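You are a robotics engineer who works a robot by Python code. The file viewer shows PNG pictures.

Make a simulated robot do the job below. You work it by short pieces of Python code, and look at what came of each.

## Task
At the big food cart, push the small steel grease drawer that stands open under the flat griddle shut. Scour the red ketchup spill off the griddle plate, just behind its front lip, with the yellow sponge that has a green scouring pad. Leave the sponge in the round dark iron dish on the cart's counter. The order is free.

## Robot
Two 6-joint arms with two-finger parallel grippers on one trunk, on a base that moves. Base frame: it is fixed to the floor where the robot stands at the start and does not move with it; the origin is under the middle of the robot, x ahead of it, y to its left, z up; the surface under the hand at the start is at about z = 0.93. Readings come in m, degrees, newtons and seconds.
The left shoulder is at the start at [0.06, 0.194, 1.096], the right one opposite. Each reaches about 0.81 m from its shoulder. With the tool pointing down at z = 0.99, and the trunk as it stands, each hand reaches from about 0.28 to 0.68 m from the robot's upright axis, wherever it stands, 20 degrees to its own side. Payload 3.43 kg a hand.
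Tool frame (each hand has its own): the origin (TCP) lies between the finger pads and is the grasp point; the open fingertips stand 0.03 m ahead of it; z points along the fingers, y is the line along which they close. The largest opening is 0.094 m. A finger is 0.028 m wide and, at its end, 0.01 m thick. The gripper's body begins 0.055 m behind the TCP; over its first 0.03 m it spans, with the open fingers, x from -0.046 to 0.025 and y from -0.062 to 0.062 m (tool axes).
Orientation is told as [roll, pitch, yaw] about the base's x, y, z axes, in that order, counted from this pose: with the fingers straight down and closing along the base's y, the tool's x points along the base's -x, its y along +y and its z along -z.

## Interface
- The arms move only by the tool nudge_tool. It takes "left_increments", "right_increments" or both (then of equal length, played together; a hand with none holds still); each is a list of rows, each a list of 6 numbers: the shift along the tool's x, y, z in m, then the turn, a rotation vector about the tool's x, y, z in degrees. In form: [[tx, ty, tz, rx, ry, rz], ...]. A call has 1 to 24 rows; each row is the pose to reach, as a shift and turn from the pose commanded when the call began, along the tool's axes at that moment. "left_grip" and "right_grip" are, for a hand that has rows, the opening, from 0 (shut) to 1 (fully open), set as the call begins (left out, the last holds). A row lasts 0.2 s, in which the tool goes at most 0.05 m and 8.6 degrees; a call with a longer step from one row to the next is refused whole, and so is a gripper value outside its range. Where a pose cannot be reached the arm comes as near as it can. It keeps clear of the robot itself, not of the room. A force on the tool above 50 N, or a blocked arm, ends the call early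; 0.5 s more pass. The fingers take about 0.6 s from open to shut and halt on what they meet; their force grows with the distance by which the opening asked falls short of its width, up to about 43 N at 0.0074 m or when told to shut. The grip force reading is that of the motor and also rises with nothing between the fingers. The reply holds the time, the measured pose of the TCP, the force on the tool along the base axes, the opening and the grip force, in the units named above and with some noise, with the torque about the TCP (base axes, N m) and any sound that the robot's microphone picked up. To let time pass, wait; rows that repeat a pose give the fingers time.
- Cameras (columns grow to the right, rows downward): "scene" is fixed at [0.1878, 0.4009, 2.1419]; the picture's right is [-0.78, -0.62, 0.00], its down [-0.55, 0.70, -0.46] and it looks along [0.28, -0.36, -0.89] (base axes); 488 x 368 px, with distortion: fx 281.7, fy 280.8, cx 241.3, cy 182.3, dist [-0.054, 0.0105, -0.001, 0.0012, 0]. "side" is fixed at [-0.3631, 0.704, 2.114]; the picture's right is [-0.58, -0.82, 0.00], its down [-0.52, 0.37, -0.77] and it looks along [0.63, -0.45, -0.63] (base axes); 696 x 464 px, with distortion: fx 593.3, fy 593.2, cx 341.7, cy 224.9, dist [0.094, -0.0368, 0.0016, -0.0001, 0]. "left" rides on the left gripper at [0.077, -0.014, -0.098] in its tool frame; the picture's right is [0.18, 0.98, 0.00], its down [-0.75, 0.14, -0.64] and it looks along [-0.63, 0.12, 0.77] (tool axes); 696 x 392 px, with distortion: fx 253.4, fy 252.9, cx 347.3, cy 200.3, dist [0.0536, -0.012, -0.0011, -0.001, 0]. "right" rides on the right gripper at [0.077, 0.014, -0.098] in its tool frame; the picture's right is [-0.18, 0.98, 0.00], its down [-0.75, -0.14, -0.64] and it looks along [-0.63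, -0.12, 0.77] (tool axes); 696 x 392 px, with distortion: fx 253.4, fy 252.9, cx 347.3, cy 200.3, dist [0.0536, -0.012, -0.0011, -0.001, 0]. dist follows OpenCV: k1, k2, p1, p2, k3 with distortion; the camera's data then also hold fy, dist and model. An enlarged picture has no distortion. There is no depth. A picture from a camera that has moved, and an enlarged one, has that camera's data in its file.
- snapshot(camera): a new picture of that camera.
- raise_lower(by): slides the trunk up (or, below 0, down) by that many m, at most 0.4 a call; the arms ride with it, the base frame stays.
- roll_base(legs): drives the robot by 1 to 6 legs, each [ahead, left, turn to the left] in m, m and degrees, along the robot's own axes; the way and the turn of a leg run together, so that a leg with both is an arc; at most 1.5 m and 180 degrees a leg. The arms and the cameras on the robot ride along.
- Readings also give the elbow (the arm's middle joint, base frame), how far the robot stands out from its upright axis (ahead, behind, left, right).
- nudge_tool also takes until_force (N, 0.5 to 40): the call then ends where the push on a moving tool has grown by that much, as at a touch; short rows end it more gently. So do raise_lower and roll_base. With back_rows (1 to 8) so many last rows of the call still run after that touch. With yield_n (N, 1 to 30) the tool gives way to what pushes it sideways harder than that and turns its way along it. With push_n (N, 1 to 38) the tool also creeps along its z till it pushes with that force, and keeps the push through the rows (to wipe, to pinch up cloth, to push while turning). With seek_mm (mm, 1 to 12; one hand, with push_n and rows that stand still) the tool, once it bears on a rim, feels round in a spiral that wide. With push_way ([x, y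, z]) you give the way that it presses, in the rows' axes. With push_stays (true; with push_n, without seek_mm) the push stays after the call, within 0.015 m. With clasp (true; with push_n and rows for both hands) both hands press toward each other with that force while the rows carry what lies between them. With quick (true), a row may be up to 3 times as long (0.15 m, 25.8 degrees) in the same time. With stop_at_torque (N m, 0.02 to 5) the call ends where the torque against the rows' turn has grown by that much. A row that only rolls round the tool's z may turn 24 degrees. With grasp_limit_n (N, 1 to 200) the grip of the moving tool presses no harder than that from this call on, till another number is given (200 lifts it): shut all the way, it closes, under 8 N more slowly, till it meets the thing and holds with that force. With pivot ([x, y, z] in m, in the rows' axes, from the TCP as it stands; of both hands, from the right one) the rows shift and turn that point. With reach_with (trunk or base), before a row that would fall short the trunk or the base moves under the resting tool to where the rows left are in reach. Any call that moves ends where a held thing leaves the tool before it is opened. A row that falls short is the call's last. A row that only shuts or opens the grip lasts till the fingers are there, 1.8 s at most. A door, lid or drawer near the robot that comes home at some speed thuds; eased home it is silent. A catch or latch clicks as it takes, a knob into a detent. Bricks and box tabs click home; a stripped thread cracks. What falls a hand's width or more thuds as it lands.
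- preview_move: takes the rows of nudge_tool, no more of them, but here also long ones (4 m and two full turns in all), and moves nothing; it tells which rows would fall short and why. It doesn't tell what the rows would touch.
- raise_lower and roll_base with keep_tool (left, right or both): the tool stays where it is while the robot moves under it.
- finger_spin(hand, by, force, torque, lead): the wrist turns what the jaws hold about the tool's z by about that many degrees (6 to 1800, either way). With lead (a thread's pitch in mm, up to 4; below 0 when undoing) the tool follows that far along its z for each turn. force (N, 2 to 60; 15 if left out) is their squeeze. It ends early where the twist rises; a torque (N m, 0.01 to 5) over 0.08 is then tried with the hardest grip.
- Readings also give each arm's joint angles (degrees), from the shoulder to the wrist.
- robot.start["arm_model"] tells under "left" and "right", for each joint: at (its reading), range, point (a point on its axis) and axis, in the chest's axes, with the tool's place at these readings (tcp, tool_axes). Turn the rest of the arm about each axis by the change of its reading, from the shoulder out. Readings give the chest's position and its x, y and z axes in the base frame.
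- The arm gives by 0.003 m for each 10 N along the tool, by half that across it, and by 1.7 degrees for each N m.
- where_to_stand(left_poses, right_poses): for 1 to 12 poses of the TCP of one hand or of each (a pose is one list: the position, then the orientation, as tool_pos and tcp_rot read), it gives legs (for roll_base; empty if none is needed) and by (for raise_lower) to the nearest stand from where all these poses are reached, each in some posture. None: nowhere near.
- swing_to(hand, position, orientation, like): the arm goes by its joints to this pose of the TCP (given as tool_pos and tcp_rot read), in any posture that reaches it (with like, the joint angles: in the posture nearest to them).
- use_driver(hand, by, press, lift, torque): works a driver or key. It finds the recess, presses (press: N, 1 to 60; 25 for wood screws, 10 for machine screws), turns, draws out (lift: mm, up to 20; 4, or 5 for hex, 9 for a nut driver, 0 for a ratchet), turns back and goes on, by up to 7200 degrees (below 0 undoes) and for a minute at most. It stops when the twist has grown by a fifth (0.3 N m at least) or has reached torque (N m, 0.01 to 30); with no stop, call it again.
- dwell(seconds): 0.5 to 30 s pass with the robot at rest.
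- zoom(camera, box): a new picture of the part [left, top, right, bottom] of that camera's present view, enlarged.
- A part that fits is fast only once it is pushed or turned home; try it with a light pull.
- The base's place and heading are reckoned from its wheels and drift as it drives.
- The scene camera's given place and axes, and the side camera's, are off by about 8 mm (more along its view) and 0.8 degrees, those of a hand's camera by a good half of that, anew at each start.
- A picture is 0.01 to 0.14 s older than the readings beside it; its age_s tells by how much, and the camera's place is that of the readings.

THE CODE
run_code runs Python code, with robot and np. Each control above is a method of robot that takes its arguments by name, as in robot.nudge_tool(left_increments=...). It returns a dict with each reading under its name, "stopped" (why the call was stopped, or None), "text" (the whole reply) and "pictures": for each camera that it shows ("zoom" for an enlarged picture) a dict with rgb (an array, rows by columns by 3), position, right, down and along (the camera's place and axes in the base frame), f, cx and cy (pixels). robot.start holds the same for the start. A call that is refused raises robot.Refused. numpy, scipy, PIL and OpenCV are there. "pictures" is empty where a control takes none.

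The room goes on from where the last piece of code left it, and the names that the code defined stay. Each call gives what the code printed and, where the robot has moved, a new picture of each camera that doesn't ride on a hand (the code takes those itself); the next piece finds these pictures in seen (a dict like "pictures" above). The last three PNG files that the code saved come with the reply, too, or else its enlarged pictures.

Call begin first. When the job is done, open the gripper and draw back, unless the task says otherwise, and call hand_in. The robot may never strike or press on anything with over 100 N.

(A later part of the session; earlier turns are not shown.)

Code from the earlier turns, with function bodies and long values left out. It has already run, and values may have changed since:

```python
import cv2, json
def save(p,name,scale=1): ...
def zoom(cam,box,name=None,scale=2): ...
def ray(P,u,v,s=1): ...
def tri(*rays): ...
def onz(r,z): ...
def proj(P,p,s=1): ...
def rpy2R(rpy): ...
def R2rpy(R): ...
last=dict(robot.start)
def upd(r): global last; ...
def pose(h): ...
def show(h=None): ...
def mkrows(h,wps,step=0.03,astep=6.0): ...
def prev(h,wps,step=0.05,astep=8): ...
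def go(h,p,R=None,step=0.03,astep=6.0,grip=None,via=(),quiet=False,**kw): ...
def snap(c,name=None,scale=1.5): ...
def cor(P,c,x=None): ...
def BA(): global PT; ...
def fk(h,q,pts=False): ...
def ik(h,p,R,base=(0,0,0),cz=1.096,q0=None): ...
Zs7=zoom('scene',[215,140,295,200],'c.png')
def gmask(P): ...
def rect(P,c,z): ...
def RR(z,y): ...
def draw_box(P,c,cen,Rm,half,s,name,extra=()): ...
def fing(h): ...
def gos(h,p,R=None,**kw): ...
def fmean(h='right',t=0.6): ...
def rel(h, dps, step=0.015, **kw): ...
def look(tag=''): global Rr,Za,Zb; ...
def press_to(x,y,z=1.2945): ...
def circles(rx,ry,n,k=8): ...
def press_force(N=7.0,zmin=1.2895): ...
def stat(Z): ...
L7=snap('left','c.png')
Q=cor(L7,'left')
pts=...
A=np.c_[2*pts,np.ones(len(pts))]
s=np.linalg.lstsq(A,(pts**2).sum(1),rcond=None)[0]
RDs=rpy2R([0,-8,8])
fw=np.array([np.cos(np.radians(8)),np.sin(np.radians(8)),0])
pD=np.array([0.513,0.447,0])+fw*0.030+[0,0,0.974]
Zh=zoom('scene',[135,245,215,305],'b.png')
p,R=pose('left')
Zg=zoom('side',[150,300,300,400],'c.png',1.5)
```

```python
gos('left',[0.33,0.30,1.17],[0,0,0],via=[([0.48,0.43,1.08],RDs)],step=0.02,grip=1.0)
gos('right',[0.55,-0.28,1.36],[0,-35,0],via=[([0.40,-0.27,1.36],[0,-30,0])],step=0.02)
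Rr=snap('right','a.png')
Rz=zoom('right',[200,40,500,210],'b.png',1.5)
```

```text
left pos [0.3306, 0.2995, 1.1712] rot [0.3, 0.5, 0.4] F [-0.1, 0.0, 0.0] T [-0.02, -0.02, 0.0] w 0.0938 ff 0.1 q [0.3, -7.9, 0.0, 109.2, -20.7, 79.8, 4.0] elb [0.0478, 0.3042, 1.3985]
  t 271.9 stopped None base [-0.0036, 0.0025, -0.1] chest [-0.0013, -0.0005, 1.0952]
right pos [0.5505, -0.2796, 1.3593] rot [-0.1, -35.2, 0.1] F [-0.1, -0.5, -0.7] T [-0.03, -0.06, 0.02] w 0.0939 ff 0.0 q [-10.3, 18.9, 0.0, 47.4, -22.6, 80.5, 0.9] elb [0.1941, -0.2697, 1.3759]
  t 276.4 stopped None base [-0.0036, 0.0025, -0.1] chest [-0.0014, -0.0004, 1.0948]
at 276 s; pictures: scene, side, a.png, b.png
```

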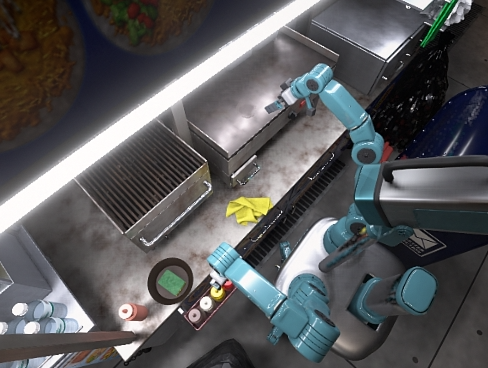

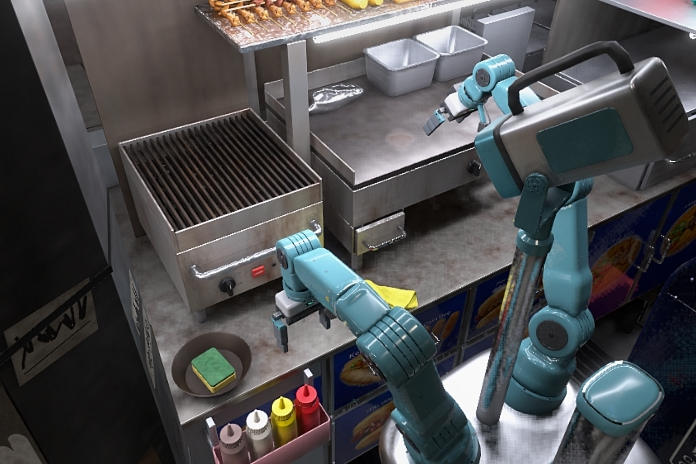

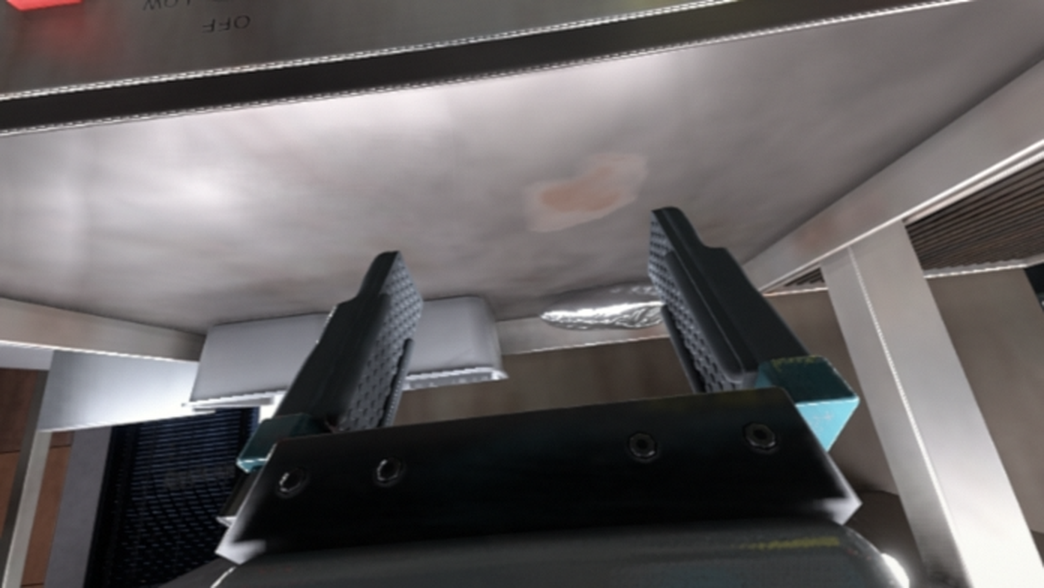

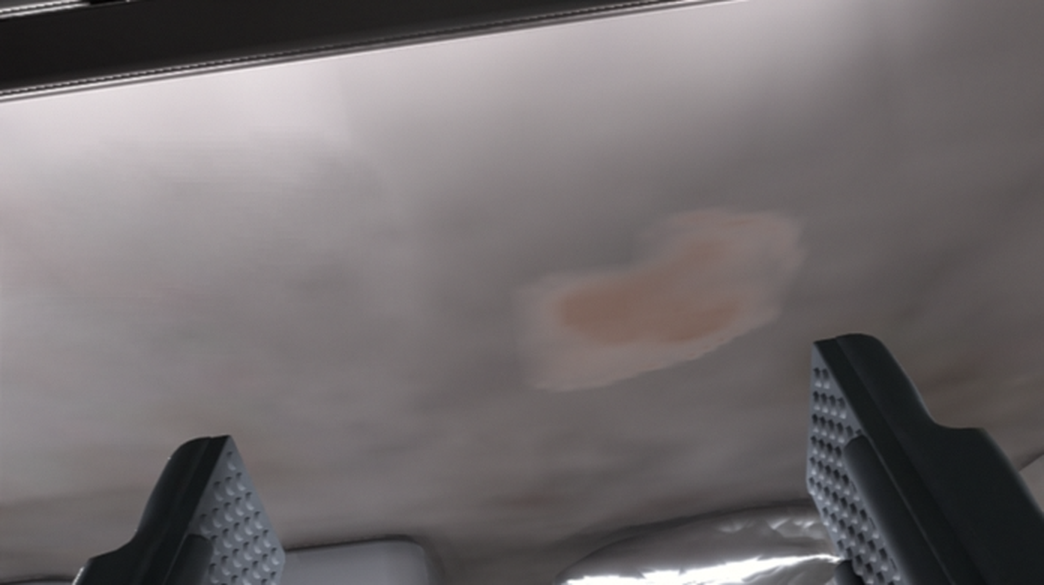

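```python
gos('right',[0.32,-0.25,1.2],[0,0,0],via=[([0.38,-0.27,1.35],[0,-25,0])],step=0.02)
gos('left',[0.31,0.22,1.2],[0,0,0],step=0.02)
r=upd(robot.dwell(seconds=2)); show()
Zf=zoom('scene',[215,140,295,200],'a.png'); Zf2=zoom('scene',[110,80,340,330],'b.png'); Zf3=zoom('side',[150,300,300,400],'c.png',1.5)
a=cv2.cvtColor(Zs7['rgb'].astype(np.uint8),cv2.COLOR_RGB2GRAY)[80:290,85:280].astype(np.float32); b=cv2.cvtColor(Zf['rgb'].astype(np.uint8),cv2.COLOR_RGB2GRAY)[80:290,85:280].astype(np.float32)
print('drawer shift px',cv2.phaseCorrelate(a,b))
```

```text
right pos [0.3194, -0.2493, 1.2014] rot [0.1, 0.1, -0.2] F [-0.4, -0.9, 0.6] T [-0.02, 0.0, 0.01] w 0.0939 ff 0.1 q [-11.6, -9.3, 0.0, 108.2, -19.6, 85.7, 14.3] elb [0.0464, -0.3064, 1.394]
  t 280.5 stopped None base [-0.0036, 0.0025, -0.1] chest [-0.0012, -0.0004, 1.0948]
left pos [0.3087, 0.2193, 1.201] rot [-0.1, -0.2, -0.3] F [-0.5, 0.4, 0.8] T [0.03, 0.03, 0.0] w 0.0938 ff 0.0 q [-18.2, -9.9, 0.0, 110.9, -19.0, 85.4, 20.5] elb [0.042, 0.3074, 1.3942]
  t 282.0 stopped None base [-0.0036, 0.0025, -0.1] chest [-0.0006, -0.0012, 1.0944]
left pos [0.309, 0.2198, 1.2008] rot [-0.2, -0.2, -0.3] F [0.3, -0.8, 0.4] T [-0.02, -0.03, 0.03] w 0.0938 ff 0.0 q [-18.0, -9.9, 0.0, 110.9, -18.9, 85.4, 20.3] elb [0.042, 0.3074, 1.3942]
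right pos [0.3199, -0.2496, 1.2014] rot [0.1, 0.1, -0.1] F [-0.6, 0.4, 0.5] T [0.0, -0.01, -0.01] w 0.0939 ff 0.1 q [-11.6, -9.3, 0.0, 108.2, -19.6, 85.7, 14.2] elb [0.0431, -0.3087, 1.3948]
  t 284.0 stopped None base [-0.0036, 0.0025, -0.1] chest [-0.0005, -0.001, 1.0944]
drawer shift px ((-0.01113325711068569, -0.0038379633311791395), 0.8546017377906375)
at 284 s; pictures: scene, side, a.png, b.png, c.png
```

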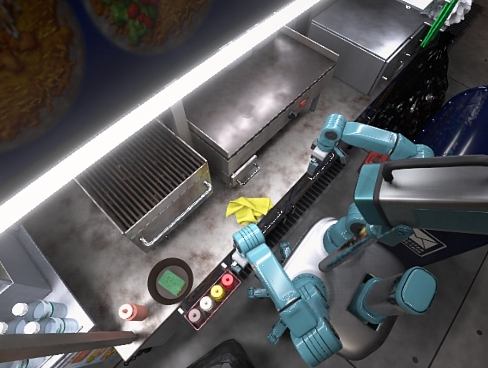

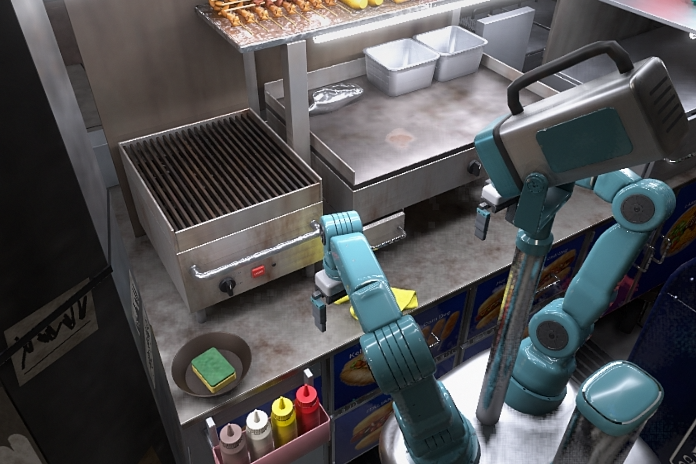

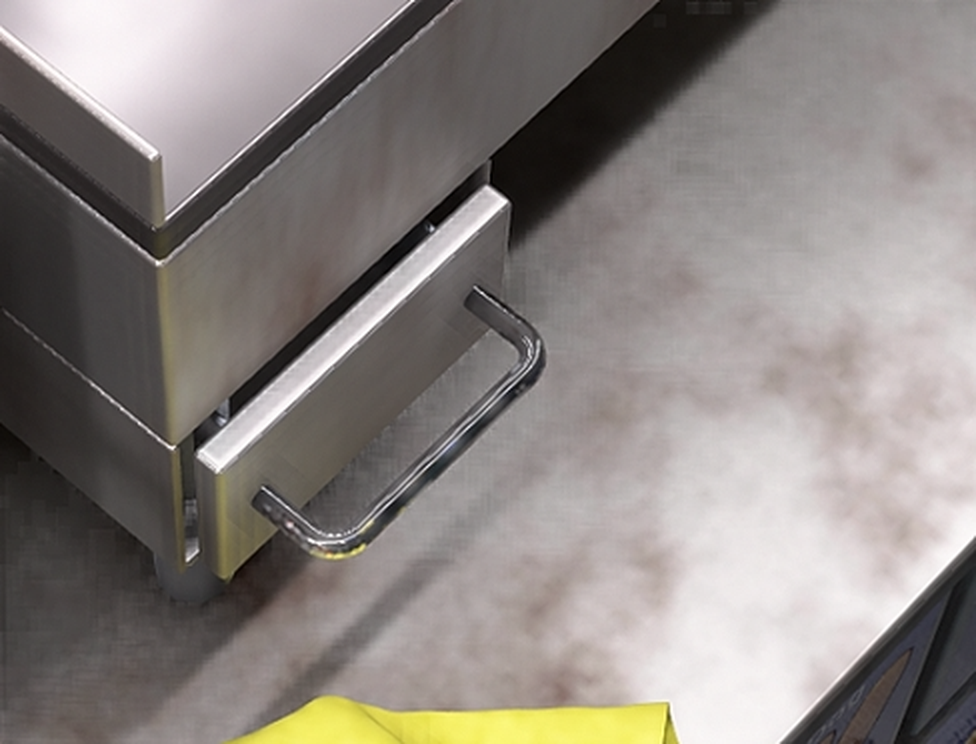

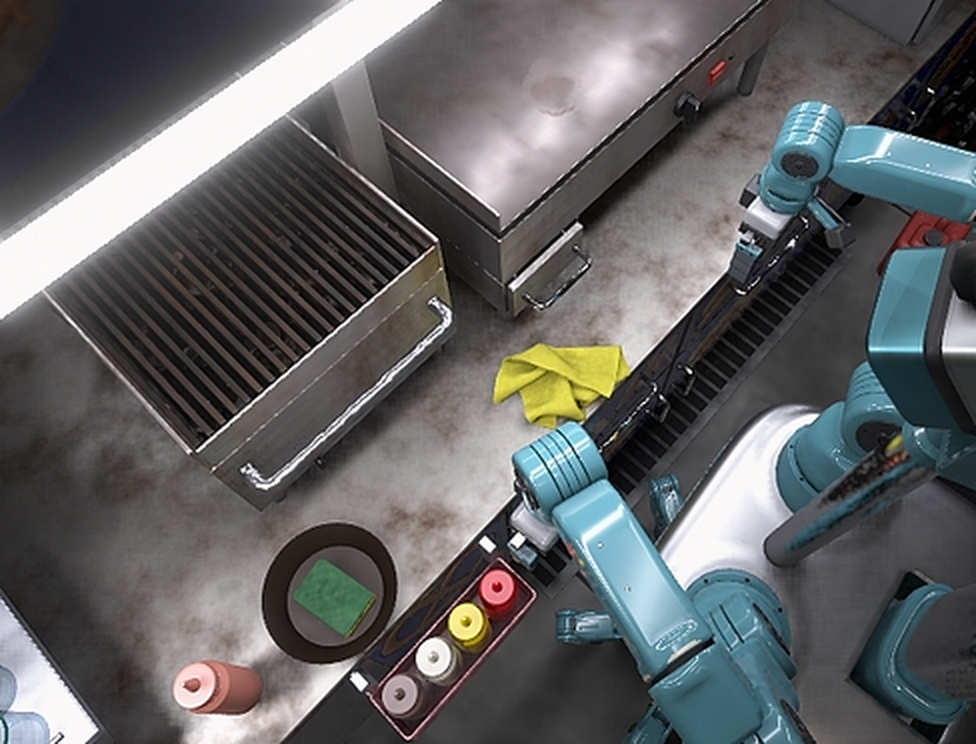

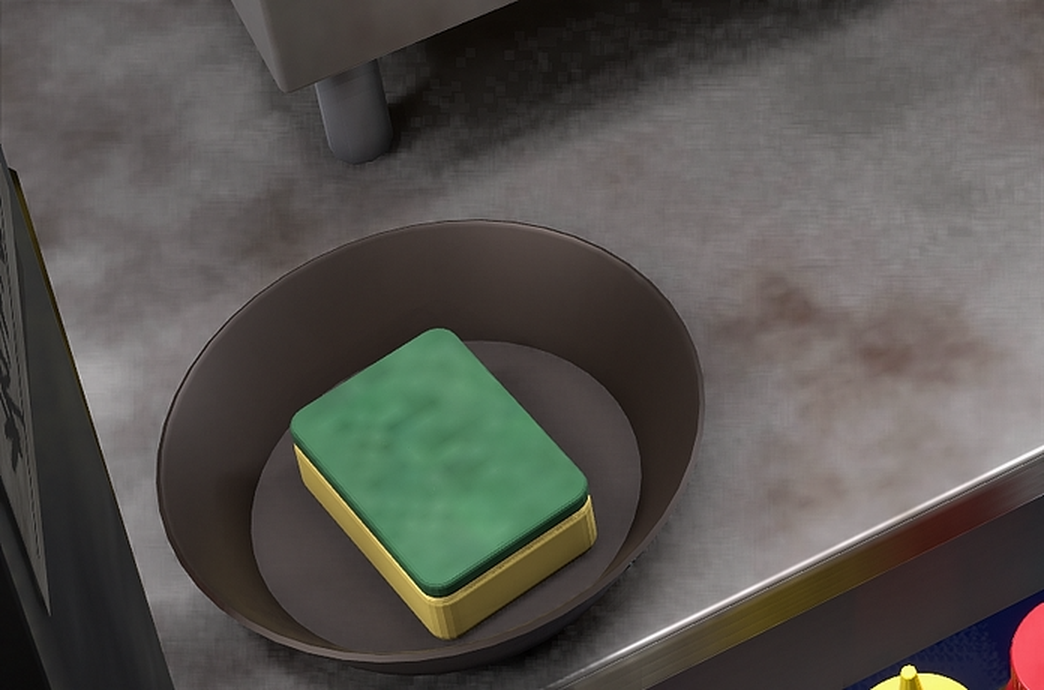

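Request:
hand_in()

```text
Handed in.
```

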